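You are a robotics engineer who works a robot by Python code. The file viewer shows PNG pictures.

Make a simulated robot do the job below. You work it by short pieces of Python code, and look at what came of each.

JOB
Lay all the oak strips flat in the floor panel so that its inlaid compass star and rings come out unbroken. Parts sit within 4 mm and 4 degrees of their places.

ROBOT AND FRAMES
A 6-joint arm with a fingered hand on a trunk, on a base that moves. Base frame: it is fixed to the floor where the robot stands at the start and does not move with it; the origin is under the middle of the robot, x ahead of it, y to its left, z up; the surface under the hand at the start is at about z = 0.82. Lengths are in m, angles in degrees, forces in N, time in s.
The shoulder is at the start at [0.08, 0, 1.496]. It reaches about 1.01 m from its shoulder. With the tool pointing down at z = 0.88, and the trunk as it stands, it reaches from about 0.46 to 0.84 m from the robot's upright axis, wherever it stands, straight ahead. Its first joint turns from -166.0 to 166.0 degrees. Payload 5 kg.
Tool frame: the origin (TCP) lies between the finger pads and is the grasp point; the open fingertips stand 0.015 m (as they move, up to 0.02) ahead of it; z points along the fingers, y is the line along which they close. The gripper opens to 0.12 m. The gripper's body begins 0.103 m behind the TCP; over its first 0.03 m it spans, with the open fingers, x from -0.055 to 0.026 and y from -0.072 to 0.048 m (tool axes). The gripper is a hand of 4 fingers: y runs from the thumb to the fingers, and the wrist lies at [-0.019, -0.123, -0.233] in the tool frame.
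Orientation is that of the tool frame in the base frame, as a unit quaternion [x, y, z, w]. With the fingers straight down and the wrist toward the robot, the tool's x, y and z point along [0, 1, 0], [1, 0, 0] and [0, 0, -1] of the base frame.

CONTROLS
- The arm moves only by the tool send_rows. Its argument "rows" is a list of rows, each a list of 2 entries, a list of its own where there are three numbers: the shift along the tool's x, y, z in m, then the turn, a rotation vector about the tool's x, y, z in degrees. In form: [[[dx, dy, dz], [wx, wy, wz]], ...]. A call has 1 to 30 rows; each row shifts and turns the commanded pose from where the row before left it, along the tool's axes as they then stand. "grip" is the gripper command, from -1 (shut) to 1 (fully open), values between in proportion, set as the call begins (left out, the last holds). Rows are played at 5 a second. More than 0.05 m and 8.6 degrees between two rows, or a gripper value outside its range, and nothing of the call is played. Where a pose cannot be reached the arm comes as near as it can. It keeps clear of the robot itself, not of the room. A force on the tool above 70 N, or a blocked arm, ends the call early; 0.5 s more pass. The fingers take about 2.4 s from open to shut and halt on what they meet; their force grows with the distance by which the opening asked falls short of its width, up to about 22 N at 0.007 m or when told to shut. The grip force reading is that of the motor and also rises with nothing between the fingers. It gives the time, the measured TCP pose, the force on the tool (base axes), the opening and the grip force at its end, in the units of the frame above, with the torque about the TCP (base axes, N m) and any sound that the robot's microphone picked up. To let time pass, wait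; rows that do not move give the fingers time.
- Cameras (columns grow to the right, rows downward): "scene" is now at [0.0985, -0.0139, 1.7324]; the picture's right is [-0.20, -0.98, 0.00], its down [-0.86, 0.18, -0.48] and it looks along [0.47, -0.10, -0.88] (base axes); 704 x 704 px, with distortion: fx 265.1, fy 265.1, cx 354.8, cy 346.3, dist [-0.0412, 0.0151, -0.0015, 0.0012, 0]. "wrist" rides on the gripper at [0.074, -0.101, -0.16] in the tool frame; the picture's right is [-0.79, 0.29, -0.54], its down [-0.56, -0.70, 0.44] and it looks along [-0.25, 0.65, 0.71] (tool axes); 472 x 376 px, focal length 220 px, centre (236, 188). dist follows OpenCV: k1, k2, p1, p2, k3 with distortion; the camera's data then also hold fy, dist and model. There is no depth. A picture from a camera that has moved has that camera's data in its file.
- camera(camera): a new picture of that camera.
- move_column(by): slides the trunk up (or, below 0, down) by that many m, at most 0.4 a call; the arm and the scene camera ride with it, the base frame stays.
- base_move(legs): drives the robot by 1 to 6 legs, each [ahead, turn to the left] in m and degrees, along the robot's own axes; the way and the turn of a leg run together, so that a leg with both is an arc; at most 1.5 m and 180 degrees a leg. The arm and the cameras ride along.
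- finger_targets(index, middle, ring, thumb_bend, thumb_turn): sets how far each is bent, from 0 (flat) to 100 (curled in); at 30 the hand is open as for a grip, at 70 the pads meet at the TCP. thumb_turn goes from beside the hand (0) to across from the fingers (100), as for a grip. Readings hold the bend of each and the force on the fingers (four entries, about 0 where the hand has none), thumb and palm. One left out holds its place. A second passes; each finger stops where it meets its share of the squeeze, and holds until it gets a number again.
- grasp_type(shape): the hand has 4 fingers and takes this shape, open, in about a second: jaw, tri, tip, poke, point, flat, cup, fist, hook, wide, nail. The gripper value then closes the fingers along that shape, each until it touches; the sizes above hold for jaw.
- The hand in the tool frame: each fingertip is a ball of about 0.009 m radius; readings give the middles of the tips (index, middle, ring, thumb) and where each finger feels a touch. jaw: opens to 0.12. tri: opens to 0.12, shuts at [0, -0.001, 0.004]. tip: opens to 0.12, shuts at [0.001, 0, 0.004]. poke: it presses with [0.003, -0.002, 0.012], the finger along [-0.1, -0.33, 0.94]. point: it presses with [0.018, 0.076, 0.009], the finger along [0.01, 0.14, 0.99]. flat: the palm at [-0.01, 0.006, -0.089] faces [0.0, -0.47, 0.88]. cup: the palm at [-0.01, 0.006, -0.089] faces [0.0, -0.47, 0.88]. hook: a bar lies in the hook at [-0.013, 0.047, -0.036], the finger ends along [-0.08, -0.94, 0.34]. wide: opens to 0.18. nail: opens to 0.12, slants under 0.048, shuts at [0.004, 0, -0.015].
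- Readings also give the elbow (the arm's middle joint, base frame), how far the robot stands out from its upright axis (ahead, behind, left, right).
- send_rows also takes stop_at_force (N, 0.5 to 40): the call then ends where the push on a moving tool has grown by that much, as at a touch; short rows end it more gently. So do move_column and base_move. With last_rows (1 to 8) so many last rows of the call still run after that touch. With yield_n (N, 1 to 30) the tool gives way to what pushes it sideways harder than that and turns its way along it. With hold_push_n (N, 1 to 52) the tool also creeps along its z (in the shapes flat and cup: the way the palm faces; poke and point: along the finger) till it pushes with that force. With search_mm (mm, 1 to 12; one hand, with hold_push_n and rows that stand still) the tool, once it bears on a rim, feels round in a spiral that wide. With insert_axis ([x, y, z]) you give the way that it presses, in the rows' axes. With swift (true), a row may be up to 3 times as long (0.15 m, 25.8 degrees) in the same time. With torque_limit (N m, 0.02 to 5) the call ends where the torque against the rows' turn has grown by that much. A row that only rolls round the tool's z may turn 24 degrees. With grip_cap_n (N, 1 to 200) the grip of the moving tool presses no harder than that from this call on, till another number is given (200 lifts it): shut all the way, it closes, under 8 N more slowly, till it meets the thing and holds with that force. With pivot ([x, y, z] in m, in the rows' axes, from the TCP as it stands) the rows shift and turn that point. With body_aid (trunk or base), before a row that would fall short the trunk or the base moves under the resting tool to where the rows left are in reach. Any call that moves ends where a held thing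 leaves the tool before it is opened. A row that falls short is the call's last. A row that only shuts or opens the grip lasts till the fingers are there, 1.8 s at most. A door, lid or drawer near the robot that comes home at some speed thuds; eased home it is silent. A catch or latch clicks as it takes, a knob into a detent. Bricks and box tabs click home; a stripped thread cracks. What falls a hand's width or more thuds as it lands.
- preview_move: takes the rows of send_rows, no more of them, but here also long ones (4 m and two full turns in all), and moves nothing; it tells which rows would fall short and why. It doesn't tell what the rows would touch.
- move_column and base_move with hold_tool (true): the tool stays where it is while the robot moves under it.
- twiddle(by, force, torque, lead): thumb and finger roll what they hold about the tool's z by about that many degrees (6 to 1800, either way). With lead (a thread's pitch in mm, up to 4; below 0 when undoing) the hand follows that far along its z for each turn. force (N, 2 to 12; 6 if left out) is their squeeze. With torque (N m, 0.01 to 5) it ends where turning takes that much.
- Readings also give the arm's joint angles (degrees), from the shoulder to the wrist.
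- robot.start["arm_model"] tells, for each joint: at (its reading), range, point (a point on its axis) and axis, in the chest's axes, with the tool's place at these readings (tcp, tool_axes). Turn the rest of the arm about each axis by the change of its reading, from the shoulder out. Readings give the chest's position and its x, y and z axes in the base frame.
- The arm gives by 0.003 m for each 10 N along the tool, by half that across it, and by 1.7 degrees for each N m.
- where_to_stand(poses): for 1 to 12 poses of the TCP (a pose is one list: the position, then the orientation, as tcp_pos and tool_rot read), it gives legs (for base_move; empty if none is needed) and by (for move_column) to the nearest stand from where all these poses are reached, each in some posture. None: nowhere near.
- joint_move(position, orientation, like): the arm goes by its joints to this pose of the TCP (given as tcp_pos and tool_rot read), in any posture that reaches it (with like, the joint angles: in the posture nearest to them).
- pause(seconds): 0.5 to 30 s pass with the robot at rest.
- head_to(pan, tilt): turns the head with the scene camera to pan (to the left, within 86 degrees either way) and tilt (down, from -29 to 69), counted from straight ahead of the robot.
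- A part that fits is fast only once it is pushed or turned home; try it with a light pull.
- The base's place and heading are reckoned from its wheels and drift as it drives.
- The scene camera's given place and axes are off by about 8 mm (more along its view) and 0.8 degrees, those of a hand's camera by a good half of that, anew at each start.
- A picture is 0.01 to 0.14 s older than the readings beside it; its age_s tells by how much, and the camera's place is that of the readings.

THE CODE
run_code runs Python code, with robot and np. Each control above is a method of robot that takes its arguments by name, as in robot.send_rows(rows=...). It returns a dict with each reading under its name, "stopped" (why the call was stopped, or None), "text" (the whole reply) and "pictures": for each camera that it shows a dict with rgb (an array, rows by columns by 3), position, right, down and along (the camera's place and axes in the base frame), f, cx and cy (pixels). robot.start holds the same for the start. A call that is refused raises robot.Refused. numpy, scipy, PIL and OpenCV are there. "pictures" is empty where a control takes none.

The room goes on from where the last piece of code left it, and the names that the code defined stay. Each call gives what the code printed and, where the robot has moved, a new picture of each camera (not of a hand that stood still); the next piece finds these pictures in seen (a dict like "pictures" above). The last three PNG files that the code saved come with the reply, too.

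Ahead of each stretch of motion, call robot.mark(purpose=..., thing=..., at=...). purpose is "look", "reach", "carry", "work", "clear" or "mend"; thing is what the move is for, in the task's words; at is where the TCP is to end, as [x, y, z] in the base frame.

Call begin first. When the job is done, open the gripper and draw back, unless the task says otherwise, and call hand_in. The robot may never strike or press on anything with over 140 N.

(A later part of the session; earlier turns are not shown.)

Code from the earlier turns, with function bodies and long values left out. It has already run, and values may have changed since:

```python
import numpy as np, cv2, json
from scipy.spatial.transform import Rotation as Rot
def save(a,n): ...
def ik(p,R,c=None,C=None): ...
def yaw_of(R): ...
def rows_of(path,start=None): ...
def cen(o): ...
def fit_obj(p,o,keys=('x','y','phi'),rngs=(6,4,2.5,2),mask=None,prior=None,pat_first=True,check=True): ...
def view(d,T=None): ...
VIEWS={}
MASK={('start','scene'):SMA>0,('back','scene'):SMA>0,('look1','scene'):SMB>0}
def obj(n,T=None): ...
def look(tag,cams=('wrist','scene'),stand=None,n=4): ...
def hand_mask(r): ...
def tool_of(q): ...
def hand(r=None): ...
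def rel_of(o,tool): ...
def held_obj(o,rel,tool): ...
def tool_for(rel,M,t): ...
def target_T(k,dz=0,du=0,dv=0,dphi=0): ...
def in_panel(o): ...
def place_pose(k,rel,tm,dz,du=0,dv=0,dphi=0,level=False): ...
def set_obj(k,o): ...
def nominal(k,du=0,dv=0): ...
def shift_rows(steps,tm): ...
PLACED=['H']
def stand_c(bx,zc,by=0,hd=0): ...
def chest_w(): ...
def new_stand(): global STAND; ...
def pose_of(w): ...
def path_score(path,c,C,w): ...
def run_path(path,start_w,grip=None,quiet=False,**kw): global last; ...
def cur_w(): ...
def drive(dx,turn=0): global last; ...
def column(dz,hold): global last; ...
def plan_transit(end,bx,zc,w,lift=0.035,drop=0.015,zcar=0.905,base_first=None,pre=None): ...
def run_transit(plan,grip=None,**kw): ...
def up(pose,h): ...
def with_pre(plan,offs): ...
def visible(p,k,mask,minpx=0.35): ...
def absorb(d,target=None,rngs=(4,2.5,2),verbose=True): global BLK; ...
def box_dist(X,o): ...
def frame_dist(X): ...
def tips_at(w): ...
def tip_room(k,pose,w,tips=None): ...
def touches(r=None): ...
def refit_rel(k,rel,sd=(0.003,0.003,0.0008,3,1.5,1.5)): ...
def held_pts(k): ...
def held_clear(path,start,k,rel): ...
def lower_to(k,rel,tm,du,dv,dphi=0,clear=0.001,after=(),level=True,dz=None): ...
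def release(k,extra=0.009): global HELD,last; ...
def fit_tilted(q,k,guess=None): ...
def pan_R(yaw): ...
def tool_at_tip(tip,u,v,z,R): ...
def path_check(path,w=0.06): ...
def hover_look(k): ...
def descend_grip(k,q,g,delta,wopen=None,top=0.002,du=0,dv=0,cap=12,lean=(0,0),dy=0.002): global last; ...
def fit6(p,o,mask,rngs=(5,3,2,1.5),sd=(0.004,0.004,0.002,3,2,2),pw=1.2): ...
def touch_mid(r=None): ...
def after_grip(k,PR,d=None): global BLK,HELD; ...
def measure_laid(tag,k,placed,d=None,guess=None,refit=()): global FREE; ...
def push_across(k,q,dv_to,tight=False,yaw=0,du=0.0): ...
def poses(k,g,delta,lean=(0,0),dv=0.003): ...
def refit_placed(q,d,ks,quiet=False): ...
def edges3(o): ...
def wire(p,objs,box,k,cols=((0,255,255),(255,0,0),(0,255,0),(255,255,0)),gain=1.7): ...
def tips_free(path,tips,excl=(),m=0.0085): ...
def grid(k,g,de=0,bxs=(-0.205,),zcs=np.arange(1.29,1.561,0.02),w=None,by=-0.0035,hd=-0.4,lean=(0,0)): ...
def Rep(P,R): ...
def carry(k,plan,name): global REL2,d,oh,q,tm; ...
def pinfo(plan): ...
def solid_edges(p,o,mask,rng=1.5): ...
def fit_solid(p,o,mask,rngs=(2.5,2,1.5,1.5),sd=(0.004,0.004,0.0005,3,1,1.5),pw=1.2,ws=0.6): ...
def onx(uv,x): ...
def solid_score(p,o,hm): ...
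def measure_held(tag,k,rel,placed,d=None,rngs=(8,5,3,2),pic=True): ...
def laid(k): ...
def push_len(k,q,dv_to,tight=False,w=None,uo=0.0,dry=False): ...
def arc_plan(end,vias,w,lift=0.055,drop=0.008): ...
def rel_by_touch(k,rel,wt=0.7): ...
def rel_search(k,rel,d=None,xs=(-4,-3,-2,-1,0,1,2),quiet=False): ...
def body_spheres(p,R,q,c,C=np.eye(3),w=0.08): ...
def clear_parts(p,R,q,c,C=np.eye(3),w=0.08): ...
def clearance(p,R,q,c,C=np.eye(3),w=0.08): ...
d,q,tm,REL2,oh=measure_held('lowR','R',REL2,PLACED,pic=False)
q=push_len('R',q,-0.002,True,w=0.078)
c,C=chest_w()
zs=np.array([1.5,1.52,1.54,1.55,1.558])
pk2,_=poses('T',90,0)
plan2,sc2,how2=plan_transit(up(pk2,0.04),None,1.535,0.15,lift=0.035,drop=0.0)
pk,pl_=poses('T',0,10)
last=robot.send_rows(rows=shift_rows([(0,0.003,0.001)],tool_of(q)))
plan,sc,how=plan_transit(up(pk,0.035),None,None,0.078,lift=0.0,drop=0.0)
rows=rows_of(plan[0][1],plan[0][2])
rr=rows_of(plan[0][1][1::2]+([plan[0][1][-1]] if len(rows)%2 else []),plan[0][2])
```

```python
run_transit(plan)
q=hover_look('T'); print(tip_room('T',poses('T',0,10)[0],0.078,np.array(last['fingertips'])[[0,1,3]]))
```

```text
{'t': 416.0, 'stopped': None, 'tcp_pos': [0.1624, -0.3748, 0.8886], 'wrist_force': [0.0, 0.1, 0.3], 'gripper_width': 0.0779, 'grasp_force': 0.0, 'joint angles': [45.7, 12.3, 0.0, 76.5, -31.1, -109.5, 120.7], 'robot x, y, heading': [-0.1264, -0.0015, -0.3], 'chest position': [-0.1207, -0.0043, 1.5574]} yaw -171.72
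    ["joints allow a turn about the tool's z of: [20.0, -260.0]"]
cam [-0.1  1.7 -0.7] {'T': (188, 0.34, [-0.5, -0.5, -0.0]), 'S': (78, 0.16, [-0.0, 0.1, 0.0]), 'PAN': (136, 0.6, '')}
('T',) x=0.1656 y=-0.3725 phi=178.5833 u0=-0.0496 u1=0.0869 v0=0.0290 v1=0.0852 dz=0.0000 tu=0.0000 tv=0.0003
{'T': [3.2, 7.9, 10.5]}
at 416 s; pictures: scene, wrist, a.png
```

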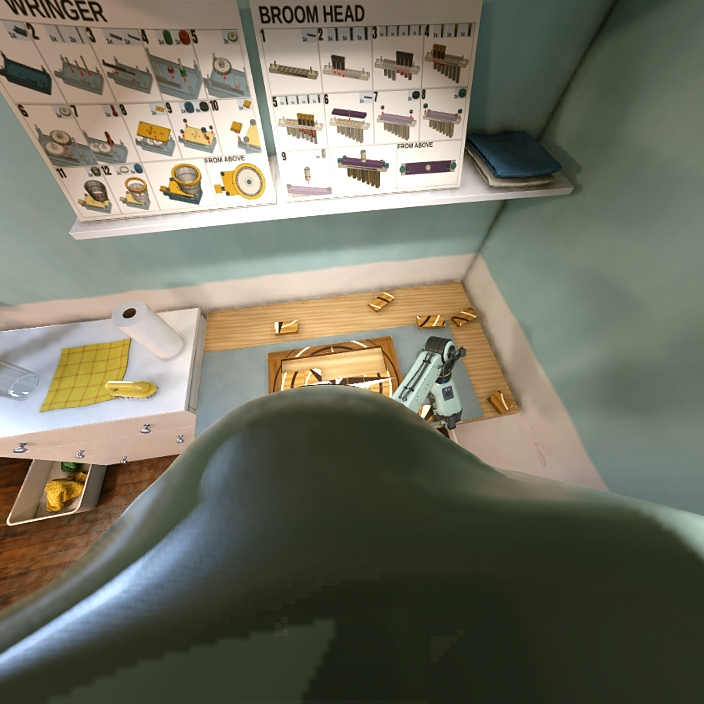

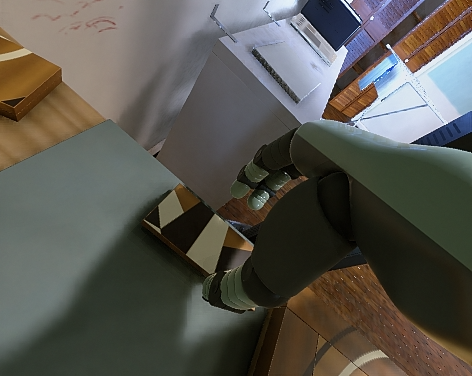

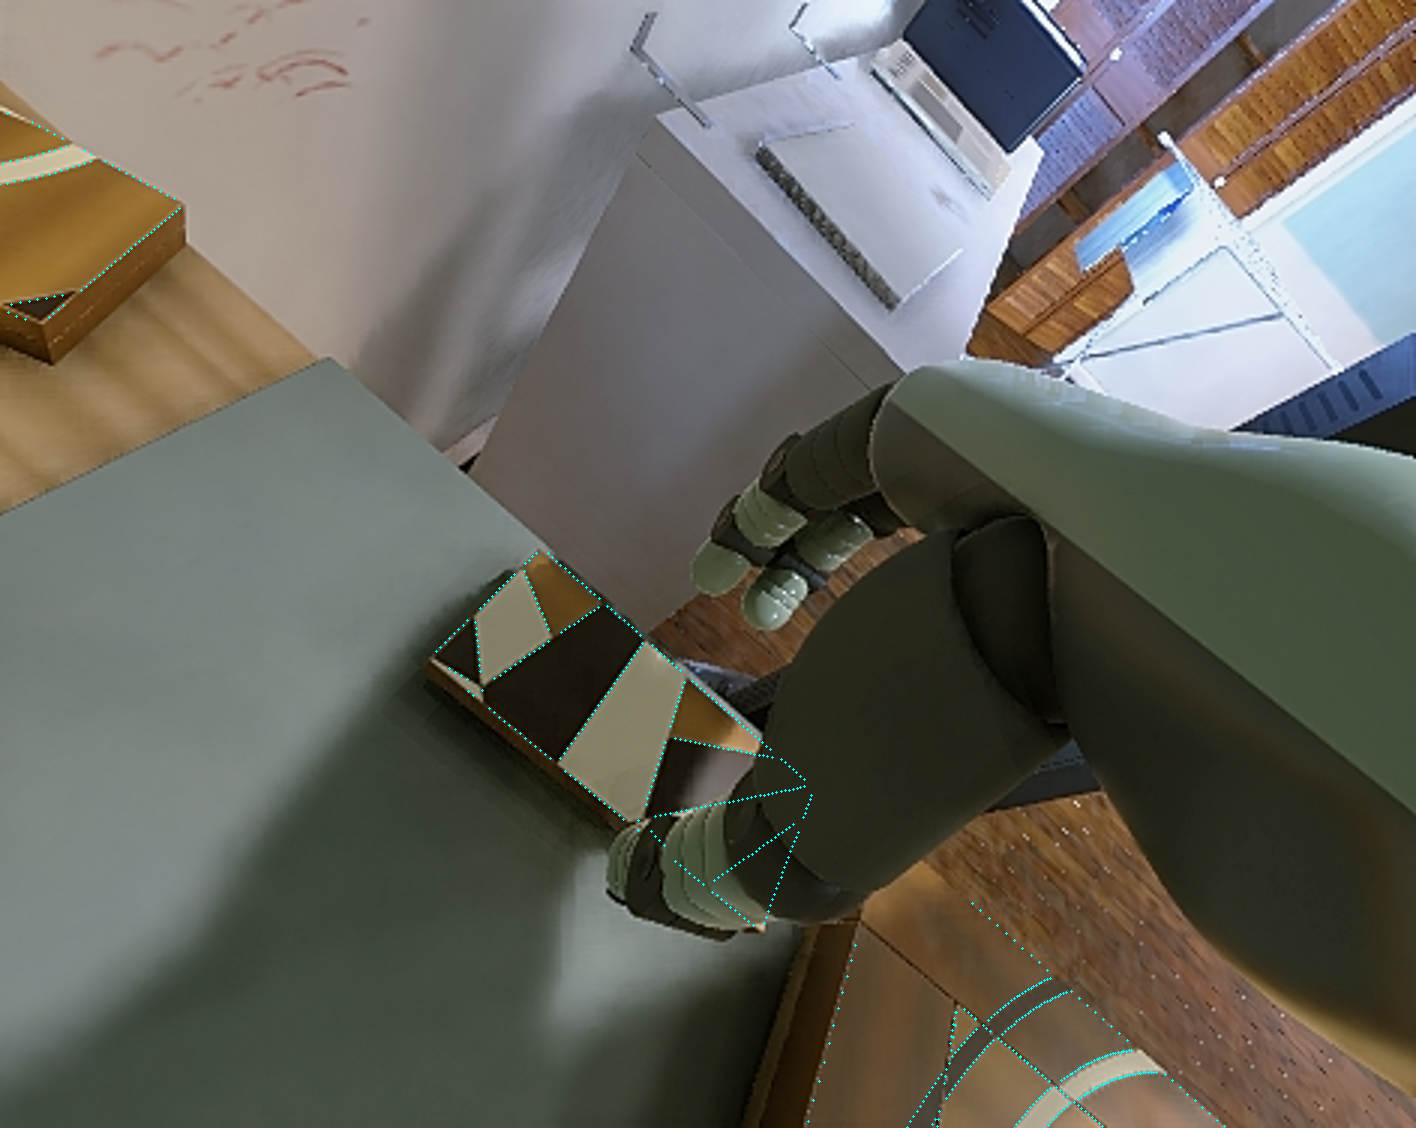

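```python
PR=descend_grip('T',q,0,10,top=0.0016,dy=0.003); REL=after_grip('T',PR); rel_by_touch('T',REL)
end=tool_for(REL,*target_T('T',0.029,0.003,0.002)); print(yaw_of(end[1]))
for vias in ([(0.21,-0.37,0.90,-150),(0.36,-0.22,0.905,-60)],[(0.22,-0.40,0.90,-150),(0.38,-0.22,0.905,-60)]):
    plan,scs=arc_plan(end,vias,0.06,lift=0.028); print(scs.round(0),held_clear(plan[0][1],plan[0][2],'T',REL))
```

```text
w 0.0536 F 11.0 [3.8, 4.5, 0.0, 0.1, 8.4, 0.0] tips [[0.0108, 0.0359, 0.0055], [-0.0111, 0.0327, 0.0045], [-0.0331, -0.0062, -0.0737], [-0.0001, -0.0377, 0.0035]] force [1.8, 0.4, 4.0]
touch: [[0.0116, 0.0314, 0.008], [-0.0074, 0.0302, 0.0129], -, [-0.001, -0.0307, 0.004]]
arm error [ 3.7 -1.1  1.9] {'n': 109, 'inl': 93, 'rms': 0.63} | strip moved [ 0.6 -1.7  0. ] 0.5 [-0.5 -0.1] {'n': 134, 'inl': 114, 'rms': 0.42} in tool [0.14 0.18 3.46]
touch mid 0.0 shift [ 0.1 -0.1 -0.1]
8.425442101164949
[10.  8.  8. 10. 12. 15. 17. 20. 23. 26. 30. 29. 27. 25. 24. 22. 21. 18. 16. 14. 13. 13. 13. 14. 15. 16. 16.] [28. 27. 25. 24. 22. 19. 19. 19. 19. 20. 20. 20. 20. 21. 22. 22. 22. 22. 22. 21. 21. 20. 20. 20. 19. 17. 12.]
[10.  8.  9. 12. 14. 17. 19. 22. 24. 27. 31. 34. 32. 30. 29. 28. 25. 22. 19. 17. 16. 15. 15. 15. 15. 16. 16.] [28. 28. 31. 37. 43. 37. 27. 21. 19. 20. 20. 20. 20. 21. 22. 22. 22. 22. 22. 21. 21. 20. 20. 20. 19. 17. 12.]
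at 421 s; pictures: scene, wrist, a.png
```

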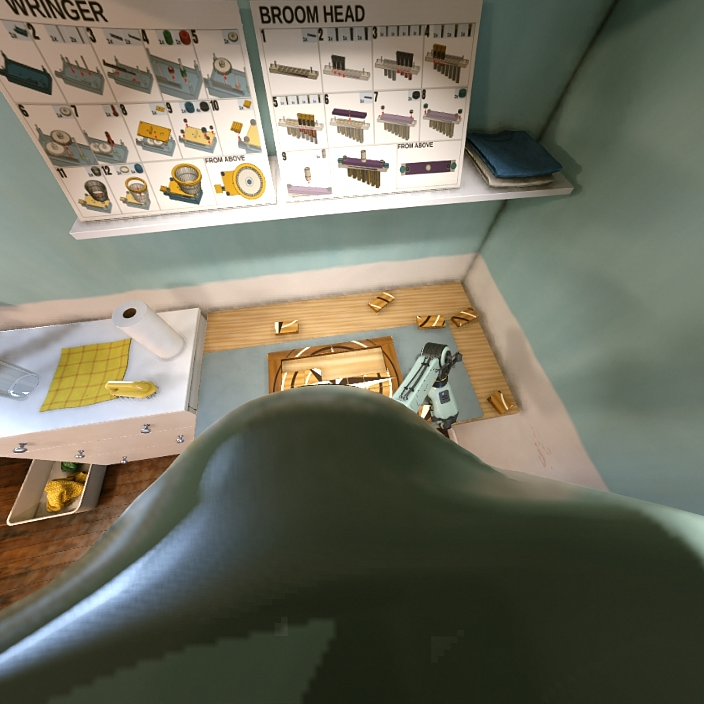

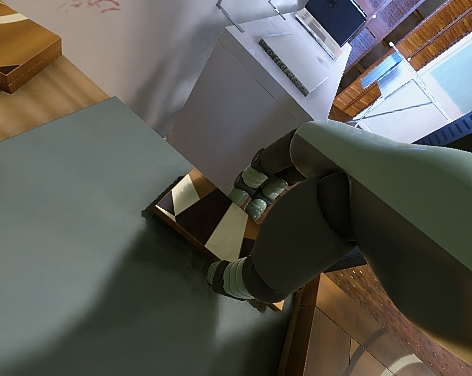

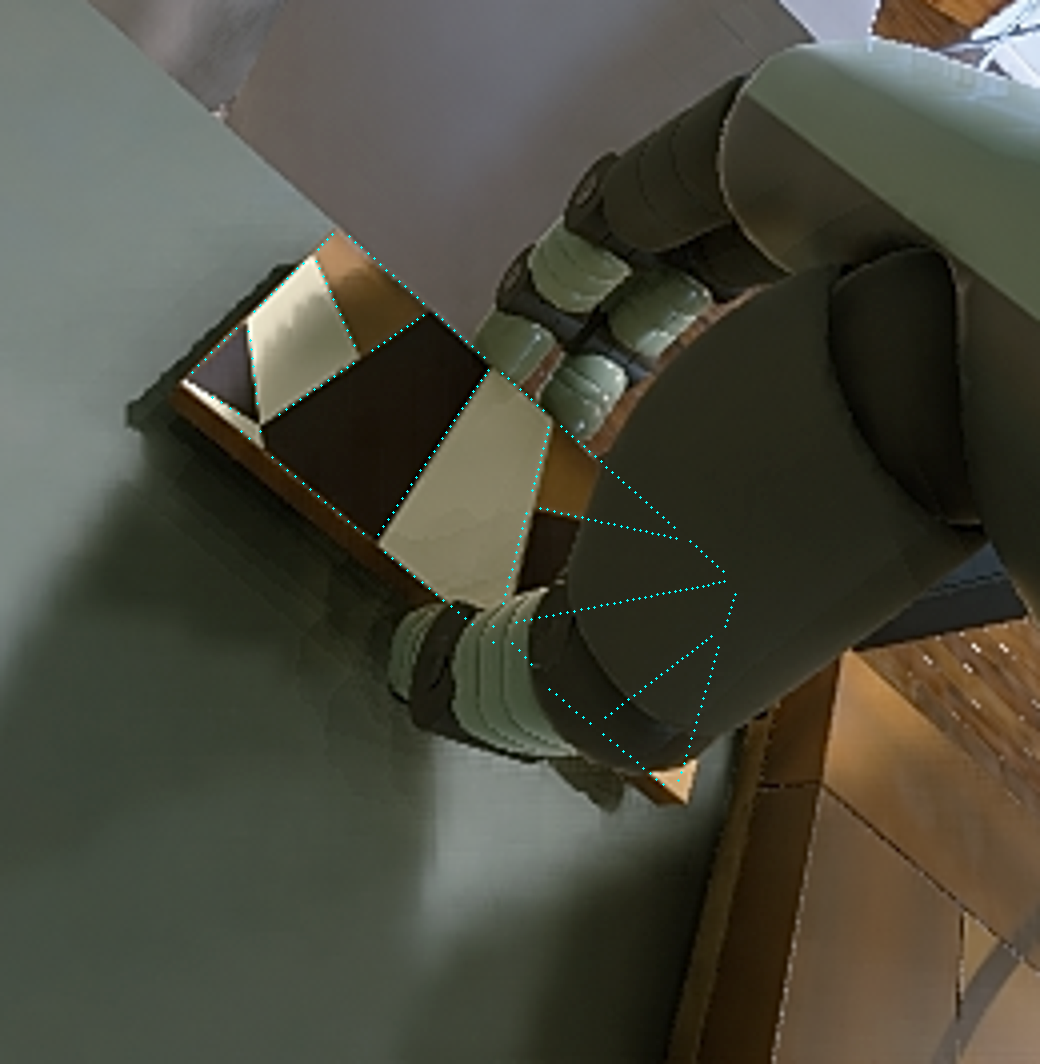

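```python
def free_rel(k,rel,tag='fr'):
    d,=look(tag+k+str(len(VIEWS)),('wrist',)); p=view(d); hm=hand_mask(last); t=tool_of(p)
    o,i=fit6(p,held_obj(obj(k),rel,t),hm,rngs=(5,3,2,1.5),sd=(0.004,0.004,0.002,3,4,3),pw=0.5); r=rel_of(o,t)
    print(i,'in tool',((r[0][:,:2]@cen(o)+r[1])*1e3).round(2),'turned',np.degrees(Rot.from_matrix(r[0]@rel[0].T).as_rotvec()).round(2)); save(wire(p,[o],(130,300,150,330),4,gain=1.8),'b.png'); return r
r_=free_rel('T',REL)
robot.mark(purpose='carry',thing='oak strip (fourth row, third from left)',at=Rep(*end))
last=robot.send_rows(rows=[[[0,0,-0.005],[0,0,0]],[[0,0,-0.007],[0,0,0]]]); hand(); print(touches(),last['stopped'])
r_=free_rel('T',REL)
```

```text
{'n': 146, 'inl': 146, 'rms': 0.25} in tool [ 0.62 -1.94  0.01] turned [2.41 0.05 0.19]
w 0.0522 F 11.7 [5.2, 5.9, 0.1, 0.0, 10.0, 0.1] tips [[0.0111, 0.0351, 0.0043], [-0.0111, 0.0326, 0.0054], [-0.0326, -0.0049, -0.0769], [-0.0001, -0.0377, 0.0035]] force [0.4, -0.4, -1.2]
touch: [[0.0134, 0.0301, 0.0055], [-0.006, 0.0304, 0.013], -, [-0.001, -0.0302, 0.0036]] None
{'n': 145, 'inl': 145, 'rms': 0.23} in tool [ 0.72 -1.41  0.34] turned [ 3.75  1.82 -0.84]
at 422 s; pictures: scene, wrist, b.png
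```

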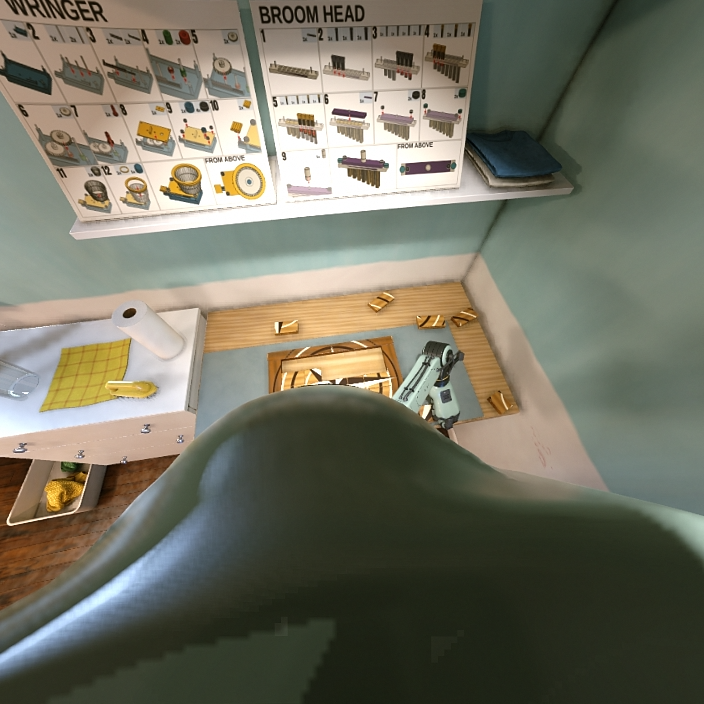

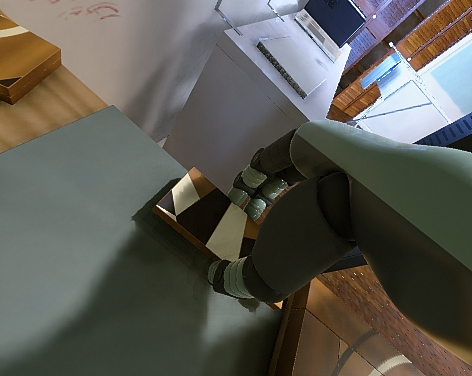

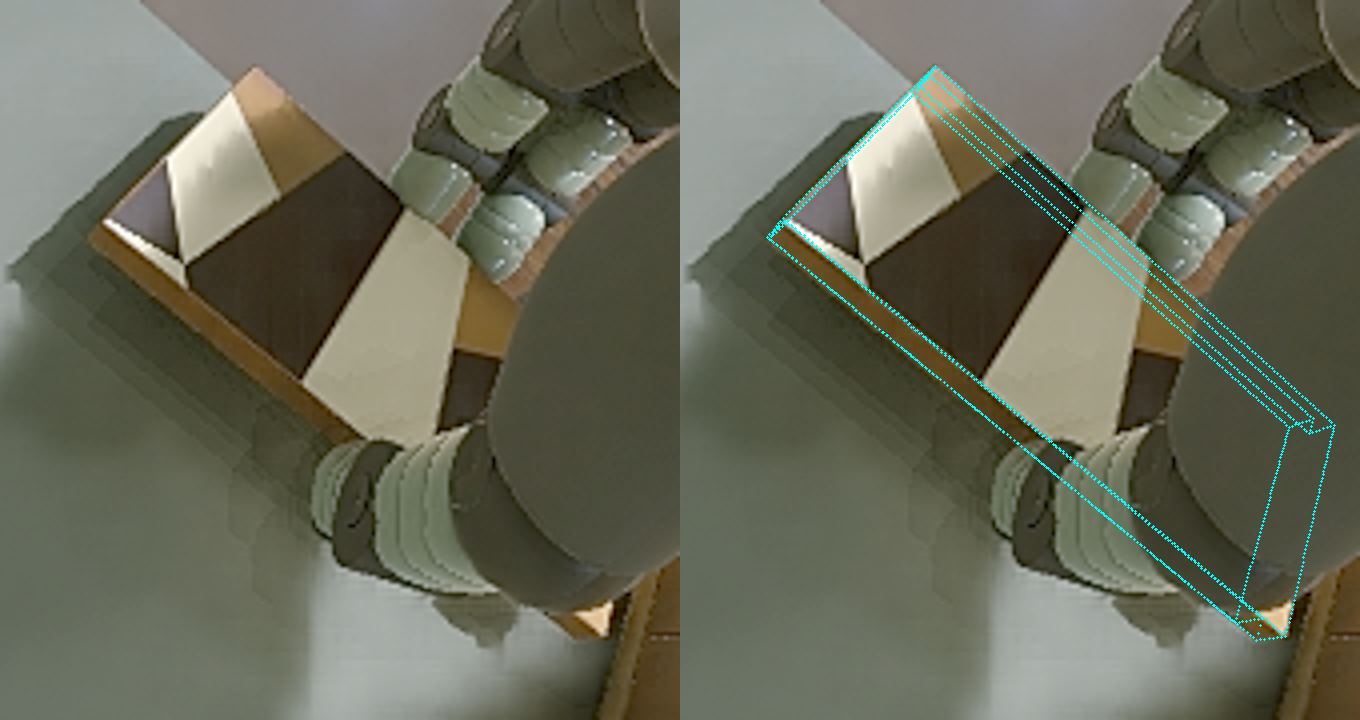

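```python
REL=r_; end=tool_for(REL,*target_T('T',0.03,0.003,0.002))
plan,scs=arc_plan(end,[(0.22,-0.40,0.902,-150),(0.38,-0.22,0.907,-60)],0.06,lift=0.018); print(scs.round(0),held_clear(plan[0][1],plan[0][2],'T',REL)); assert scs.min()>3
carry('T',plan,'oak strip (fourth row, third from left)'); print(touches())
r_=free_rel('T',REL2); print(in_panel(held_obj(obj('T'),r_,tm)))
```

```text
[ 8.  8.  9. 12. 14. 17. 19. 22. 24. 27. 30. 34. 32. 30. 29. 28. 25. 21. 18. 15. 13. 12. 11. 11. 11. 12. 12.] [28. 29. 33. 40. 45. 38. 29. 25. 25. 25. 24. 25. 25. 25. 24. 24. 24. 23. 22. 22. 22. 22. 21. 20. 20. 18. 13.]
{'t': 427.3, 'stopped': None, 'tcp_pos': [0.3826, -0.058, 0.8904], 'wrist_force': [0.4, 0.4, -0.4], 'gripper_width': 0.0506, 'grasp_force': 12.0, 'joint angles': [16.1, -10.5, 0.0, 101.4, 17.7, -54.6, -30.2], 'robot x, y, heading': [-0.1264, -0.0015, -0.3], 'chest position': [-0.1214, -0.0044, 1.5564]} yaw 7.82
    ['touch: [[0.0127, 0.0291, 0.0054], [-0.0087, 0.0303, 0.0126], -, [-0.001, -0.0297, 0.0041]]', "joints allow a turn about the tool's z of: [150.0, -130.0]"]
hovT cam [ 0.3  -2.13  0.87 -0.09  0.13 -0.02] {'n': 1612, 'inl': 1470, 'rms': 0.28} | held {'n': 141, 'inl': 133, 'rms': 0.25} sep 0.1 [62. 63.] 
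   in tool [ 1.   -1.38  0.47] off place (du dv dz dphi tu tv) [ 4.33  1.07 28.31  0.66 -0.71 -0.09]
    F [-1.11 -1.22  0.05] -> [-1.04 -1.21 -0.15] {'n': 94, 'inl': 94, 'rms': 0.18}
    I [ 0.49 -0.46 -0.25] -> [ 0.62 -0.53 -0.34] {'n': 95, 'inl': 95, 'rms': 0.3}
    B [ 1.7 -1.5  0. ] -> [ 0.71 -1.46 -0.26] {'n': 103, 'inl': 98, 'rms': 0.17}
    D [-0.46 -1.46  0.11] -> [-0.53 -1.45  0.01] {'n': 320, 'inl': 290, 'rms': 0.3}
    L [-0.6 -2.3  0. ] -> [-0.54 -2.54 -0.12] {'n': 194, 'inl': 189, 'rms': 0.36}
    R [ 0.2 -2.2  0. ] -> [-0.01 -2.2   0.21] {'n': 174, 'inl': 147, 'rms': 0.27}
touch: [[0.0127, 0.0291, 0.0054], [-0.0087, 0.0303, 0.0126], -, [-0.001, -0.0297, 0.0041]]
{'n': 135, 'inl': 127, 'rms': 0.22} in tool [ 0.75 -0.65  1.57] turned [-0.16  0.02 -0.13]
[ 4.46  1.89 27.26  0.8  -0.56 -0.05]
at 427 s; pictures: scene, wrist, a.png, b.png
```

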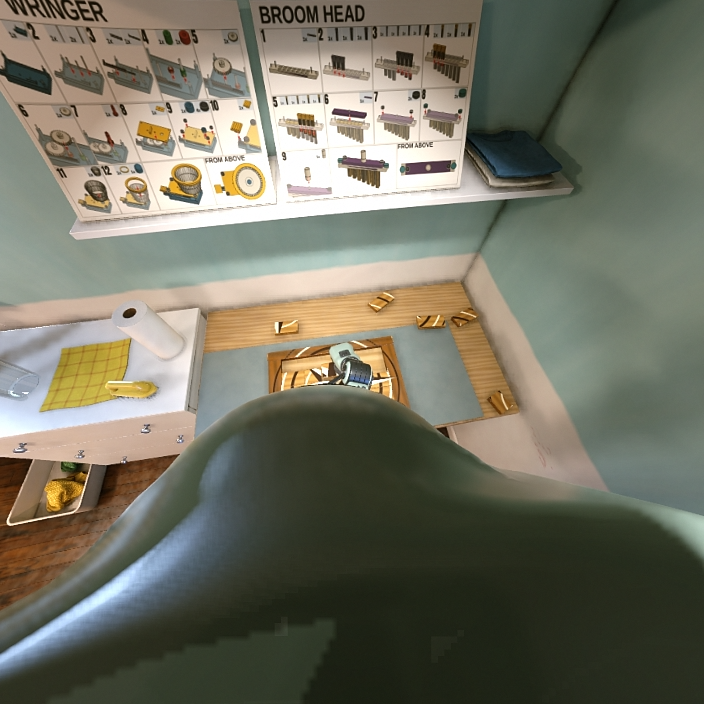

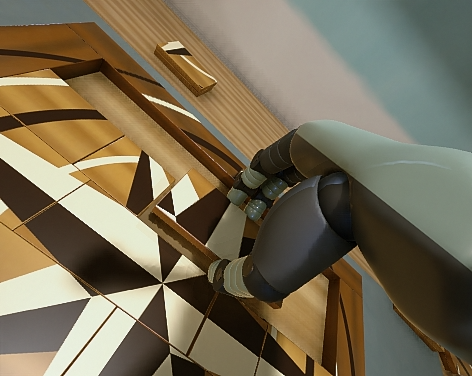

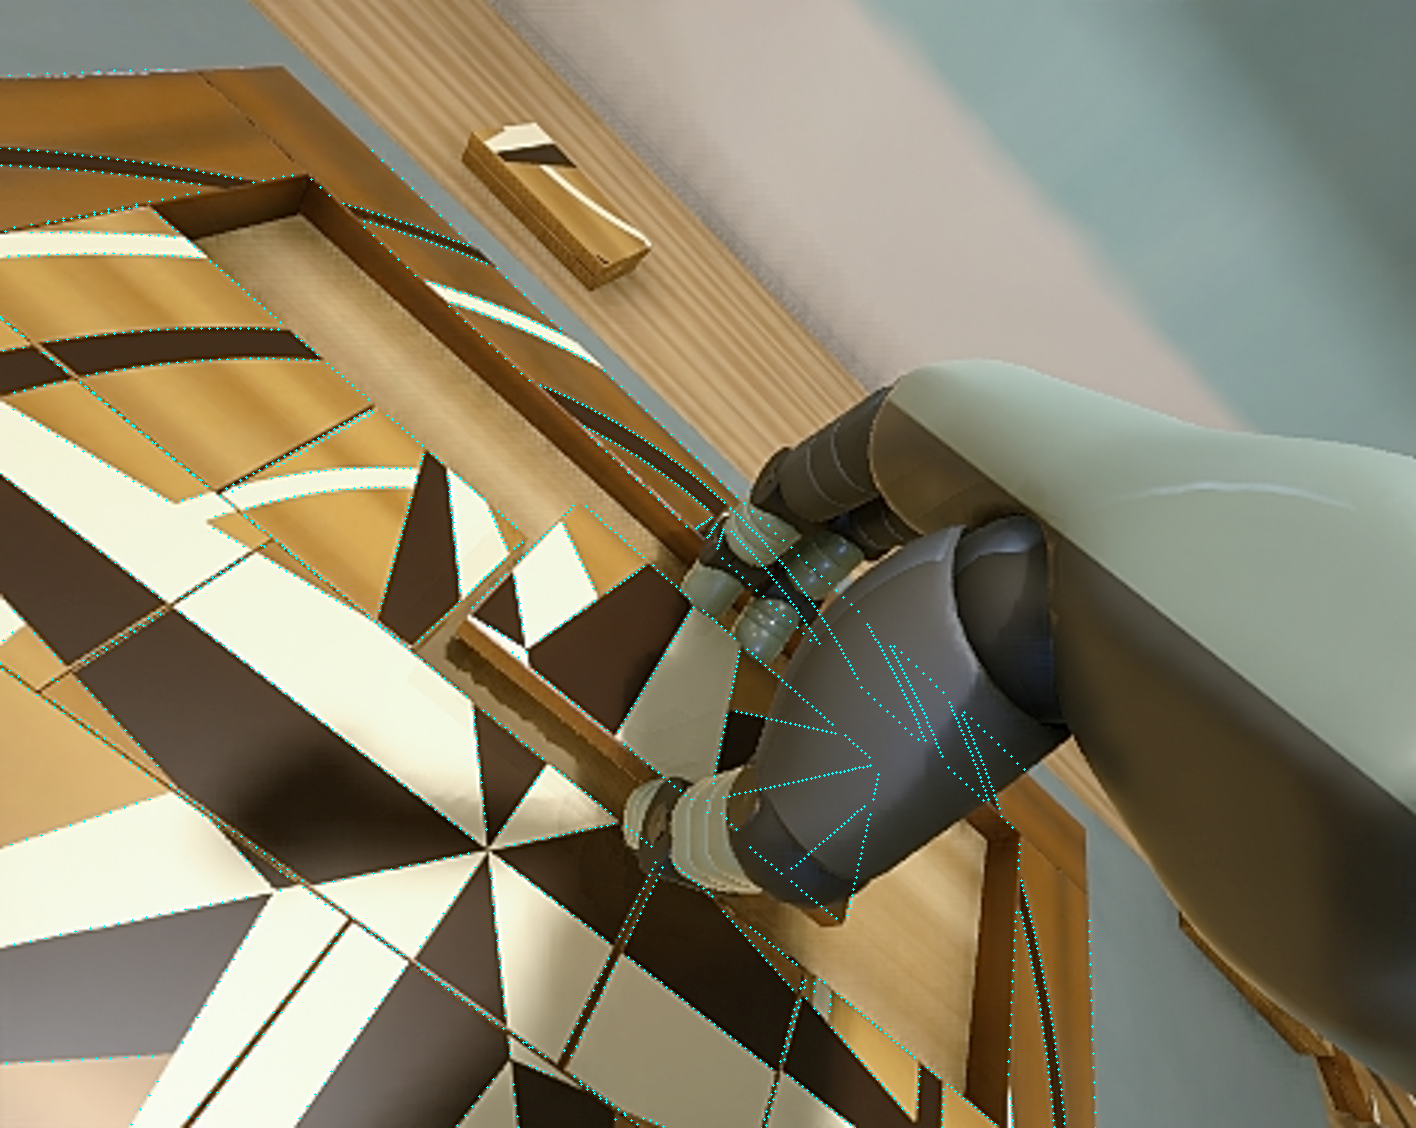

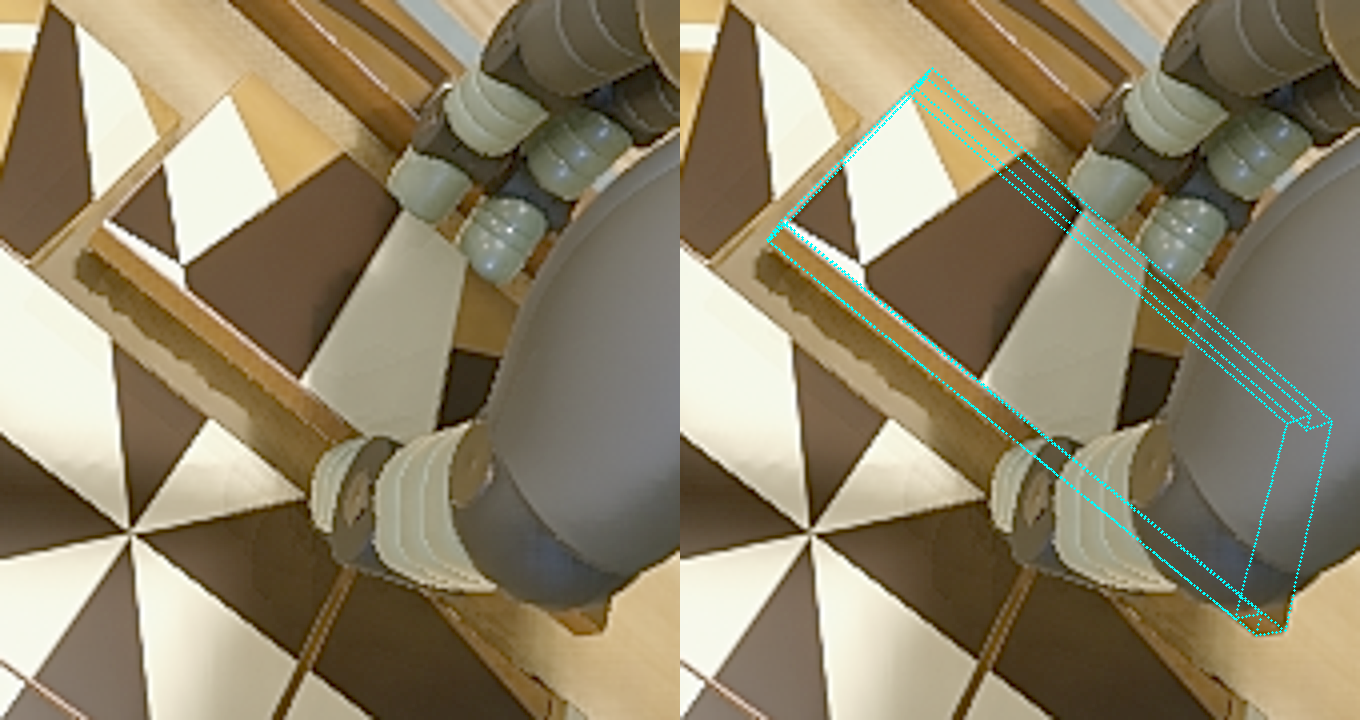

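```python
lower_to('T',REL2,tm,0.002,0.0015,after=[(-0.0016,0,0),(-0.0013,0,0),(-0.001,0,0),(-0.0008,0,0),(-0.0006,0,0)],level=False,clear=0.0)
d,q,tm,REL2,oh=measure_held('lowT','T',REL2,[k for k in PLACED if k!='R'],pic=False)
o,i2=fit_obj(q,obj('R'),mask=MASK[(d['tag'],'wrist')],rngs=(4,3,2,1.5)); print('R',in_panel(o),i2); set_obj('R',o)
g=in_panel(oh)
if g[0]<-1.0 and g[1]>0.3 and g[2]<17: q=release('T')
```

```text
{'t': 429.9, 'stopped': "stopped in row 10: the force on the tool changed by as much as was asked; the commanded pose now lies on the row's line, as far along as the tool got", 'tcp_pos': [0.3825, -0.0516, 0.8777], 'wrist_force': [0.5, -0.2, -0.1], 'gripper_width': 0.0507, 'grasp_force': 12.1, 'joint angles': [14.9, -10.6, 0.0, 99.3, 16.9, -52.1, -28.8], 'robot x, y, heading': [-0.1264, -0.0015, -0.3], 'chest position': [-0.1216, -0.0047, 1.5564]} yaw 7.25
    ['touch: [[0.0102, 0.0284, 0.0051], [-0.0057, 0.0302, 0.0122], -, [-0.0007, -0.0313, 0.0047]]', "joints allow a turn about the tool's z of: [170.0, -160.0]", "stopped in row 10: the force on the tool changed by as much as was asked; the commanded pose now lies on the row's line, as far along as the tool got"]
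aim dz 16.0 touch: [[0.0102, 0.0284, 0.0051], [-0.0057, 0.0302, 0.0122], -, [-0.0007, -0.0313, 0.0047]] [4.6, 6.6, 0.1, 0.1, 12.3, 0.0]
lowT cam [ 0.33 -1.65  0.32  0.07 -0.01  0.06] {'n': 1400, 'inl': 1302, 'rms': 0.24} | held {'n': 134, 'inl': 129, 'rms': 0.27} sep 0.1 [61. 61.] 
   in tool [ 1.06 -1.6   0.52] off place (du dv dz dphi tu tv) [-0.95  0.68 15.48  1.04 -0.98 -0.27]
R [-0.89 -1.98  0.    0.67  0.    0.  ] {'n': 162, 'inl': 136, 'rms': 0.21}
at 430 s; pictures: scene, wrist
```

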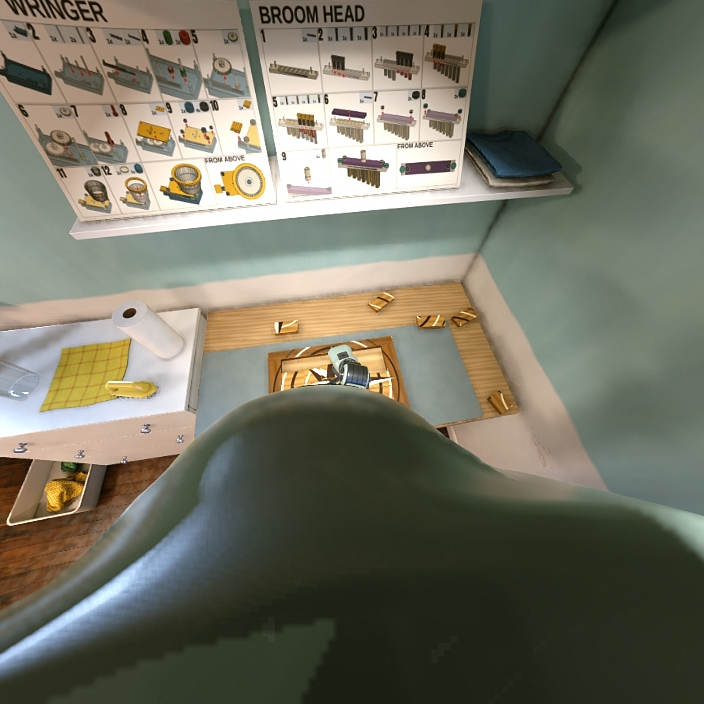

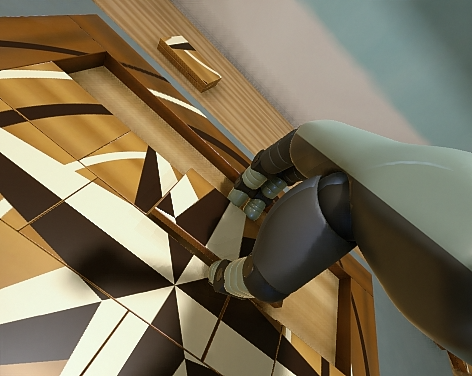

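```python
P,R=place_pose('T',REL2,tm,0.0148,-0.0013,0.0016)
run_path([((tm[0]+P)/2,tm[1]),(P,R)],tm,stop_at_force=3)
d,q,tm,REL2,oh=measure_held('lowT','T',REL2,PLACED,pic=False)
g=in_panel(oh)
if g[1]-abs(g[3])*1.2>0.2 and g[2]<17: q=release('T')
```

```text
{'t': 431.1, 'stopped': "stopped in row 2: the force on the tool changed by as much as was asked; the commanded pose now lies on the row's line, as far along as the tool got", 'tcp_pos': [0.3826, -0.0525, 0.8779], 'wrist_force': [0.1, -0.7, -0.2], 'gripper_width': 0.0509, 'grasp_force': 12.1, 'joint angles': [14.5, -10.4, 0.0, 99.3, 16.0, -52.2, -27.6], 'robot x, y, heading': [-0.1264, -0.0015, -0.3], 'chest position': [-0.1217, -0.0045, 1.5564]} yaw 6.67
    ['touch: [[0.0104, 0.0283, 0.0053], [-0.0053, 0.0303, 0.0123], -, [-0.0016, -0.0312, 0.0058]]', "joints allow a turn about the tool's z of: [170.0, -160.0]", "stopped in row 2: the force on the tool changed by as much as was asked; the commanded pose now lies on the row's line, as far along as the tool got"]
lowT cam [ 0.25 -2.11 -1.12  0.03  0.06  0.01] {'n': 1551, 'inl': 1430, 'rms': 0.29} | held {'n': 140, 'inl': 133, 'rms': 0.24} sep 0.0 [64. 65.] 
   in tool [ 1.08 -1.55  0.56] off place (du dv dz dphi tu tv) [-1.19  1.32 15.23  0.63 -1.26 -0.31]
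w 0.0644 F 0.1 [0.1, 0.1, 0.0, 0.0, 0.5, 0.0] tips [[0.0108, 0.04, 0.0051], [-0.0113, 0.0389, 0.0045], [-0.0328, -0.0044, -0.0765], [0.0001, -0.0453, 0.0032]] force [0.1, 0.7, 0.1]
touch: [-, -, -, [0.0036, -0.0512, 0.0149]]
laidT141 T flat [-0.37  2.68  2.16] {'n': 166, 'inl': 157, 'rms': 0.28} | free [-0.32  2.87 -0.16  1.88 -0.68 -0.57] {'n': 165, 'inl': 157, 'rms': 0.24}
   cam [ 0.21 -2.04 -1.09  0.04  0.05  0.01] {'n': 1562, 'inl': 1447, 'rms': 0.28}
at 432 s; pictures: scene, wrist, a.png
```

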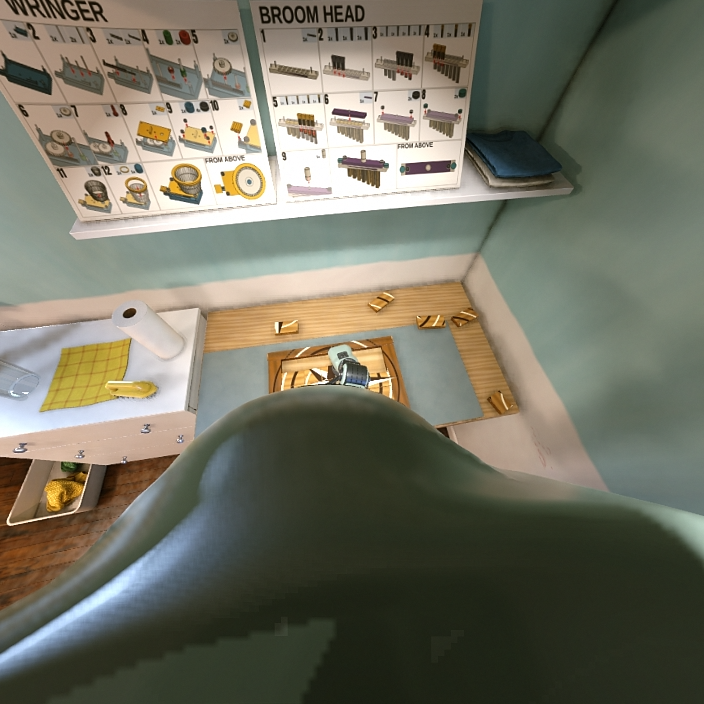

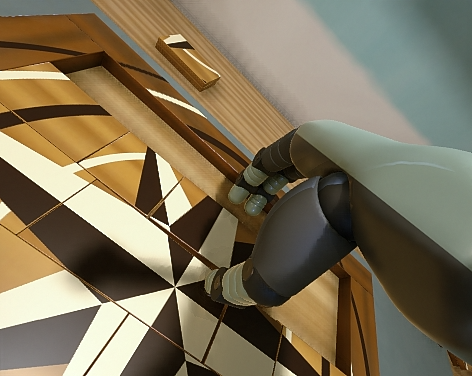

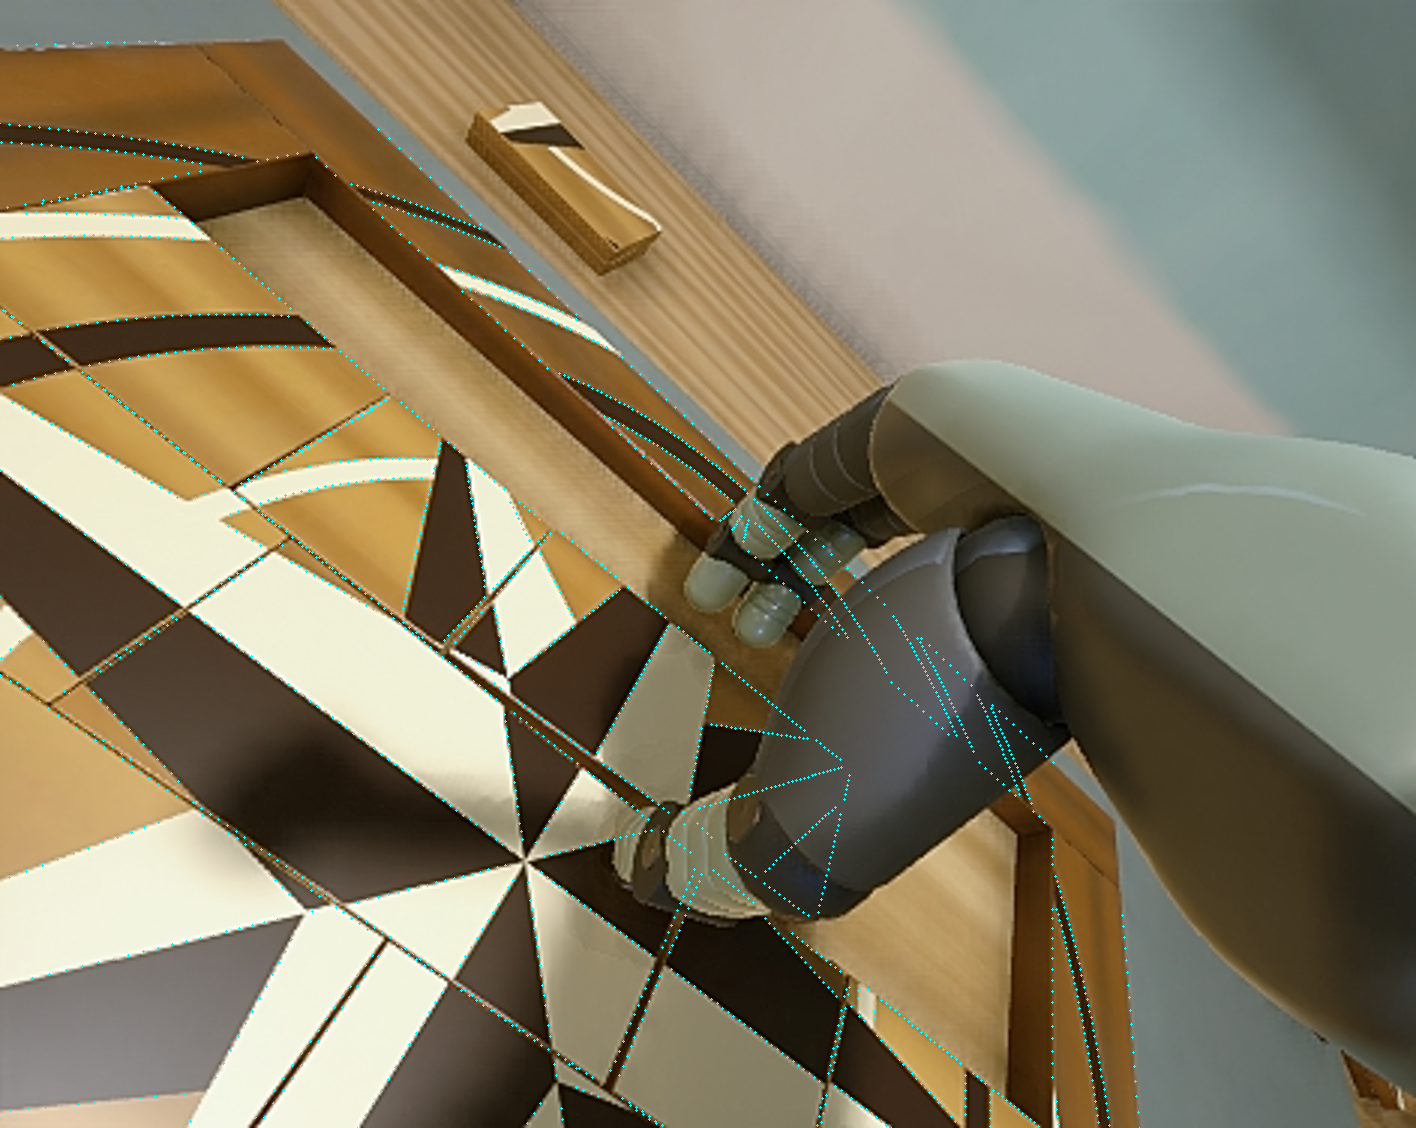

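```python
q=push_across('T',q,-0.0021,tight=True,du=-0.002)
```

```text
{'t': 435.2, 'stopped': None, 'tcp_pos': [0.3727, -0.0488, 0.8732], 'wrist_force': [1.6, -1.6, 0.5], 'gripper_width': 0.064, 'grasp_force': 0.0, 'joint angles': [10.7, -7.0, 0.0, 98.7, 5.4, -62.9, -11.1], 'robot x, y, heading': [-0.1264, -0.0015, -0.3], 'chest position': [-0.1214, -0.0045, 1.5564]} yaw -1.07
    ['touch: [[0.0121, 0.0335, 0.0086], [-0.0118, 0.0342, 0.0079], -, -]', "joints allow a turn about the tool's z of: [140.0, -160.0]"]
touch: [[0.0121, 0.0335, 0.0086], [-0.0118, 0.0342, 0.0079], -, -] [0.7, 0.6, 0.1, 0.0, 0.0, 0.1]
pushT T flat [-0.94 -1.89 -0.04] {'n': 151, 'inl': 143, 'rms': 0.3} | free [-0.82 -1.77 -0.11 -0.49 -0.67 -1.25] {'n': 149, 'inl': 141, 'rms': 0.19}
   cam [ 0.12 -1.99  0.3  -0.01  0.13 -0.1 ] {'n': 1704, 'inl': 1601, 'rms': 0.29}
arm error [-0.1 -0.3 -0.2]
at 435 s; pictures: scene, wrist, a.png
```

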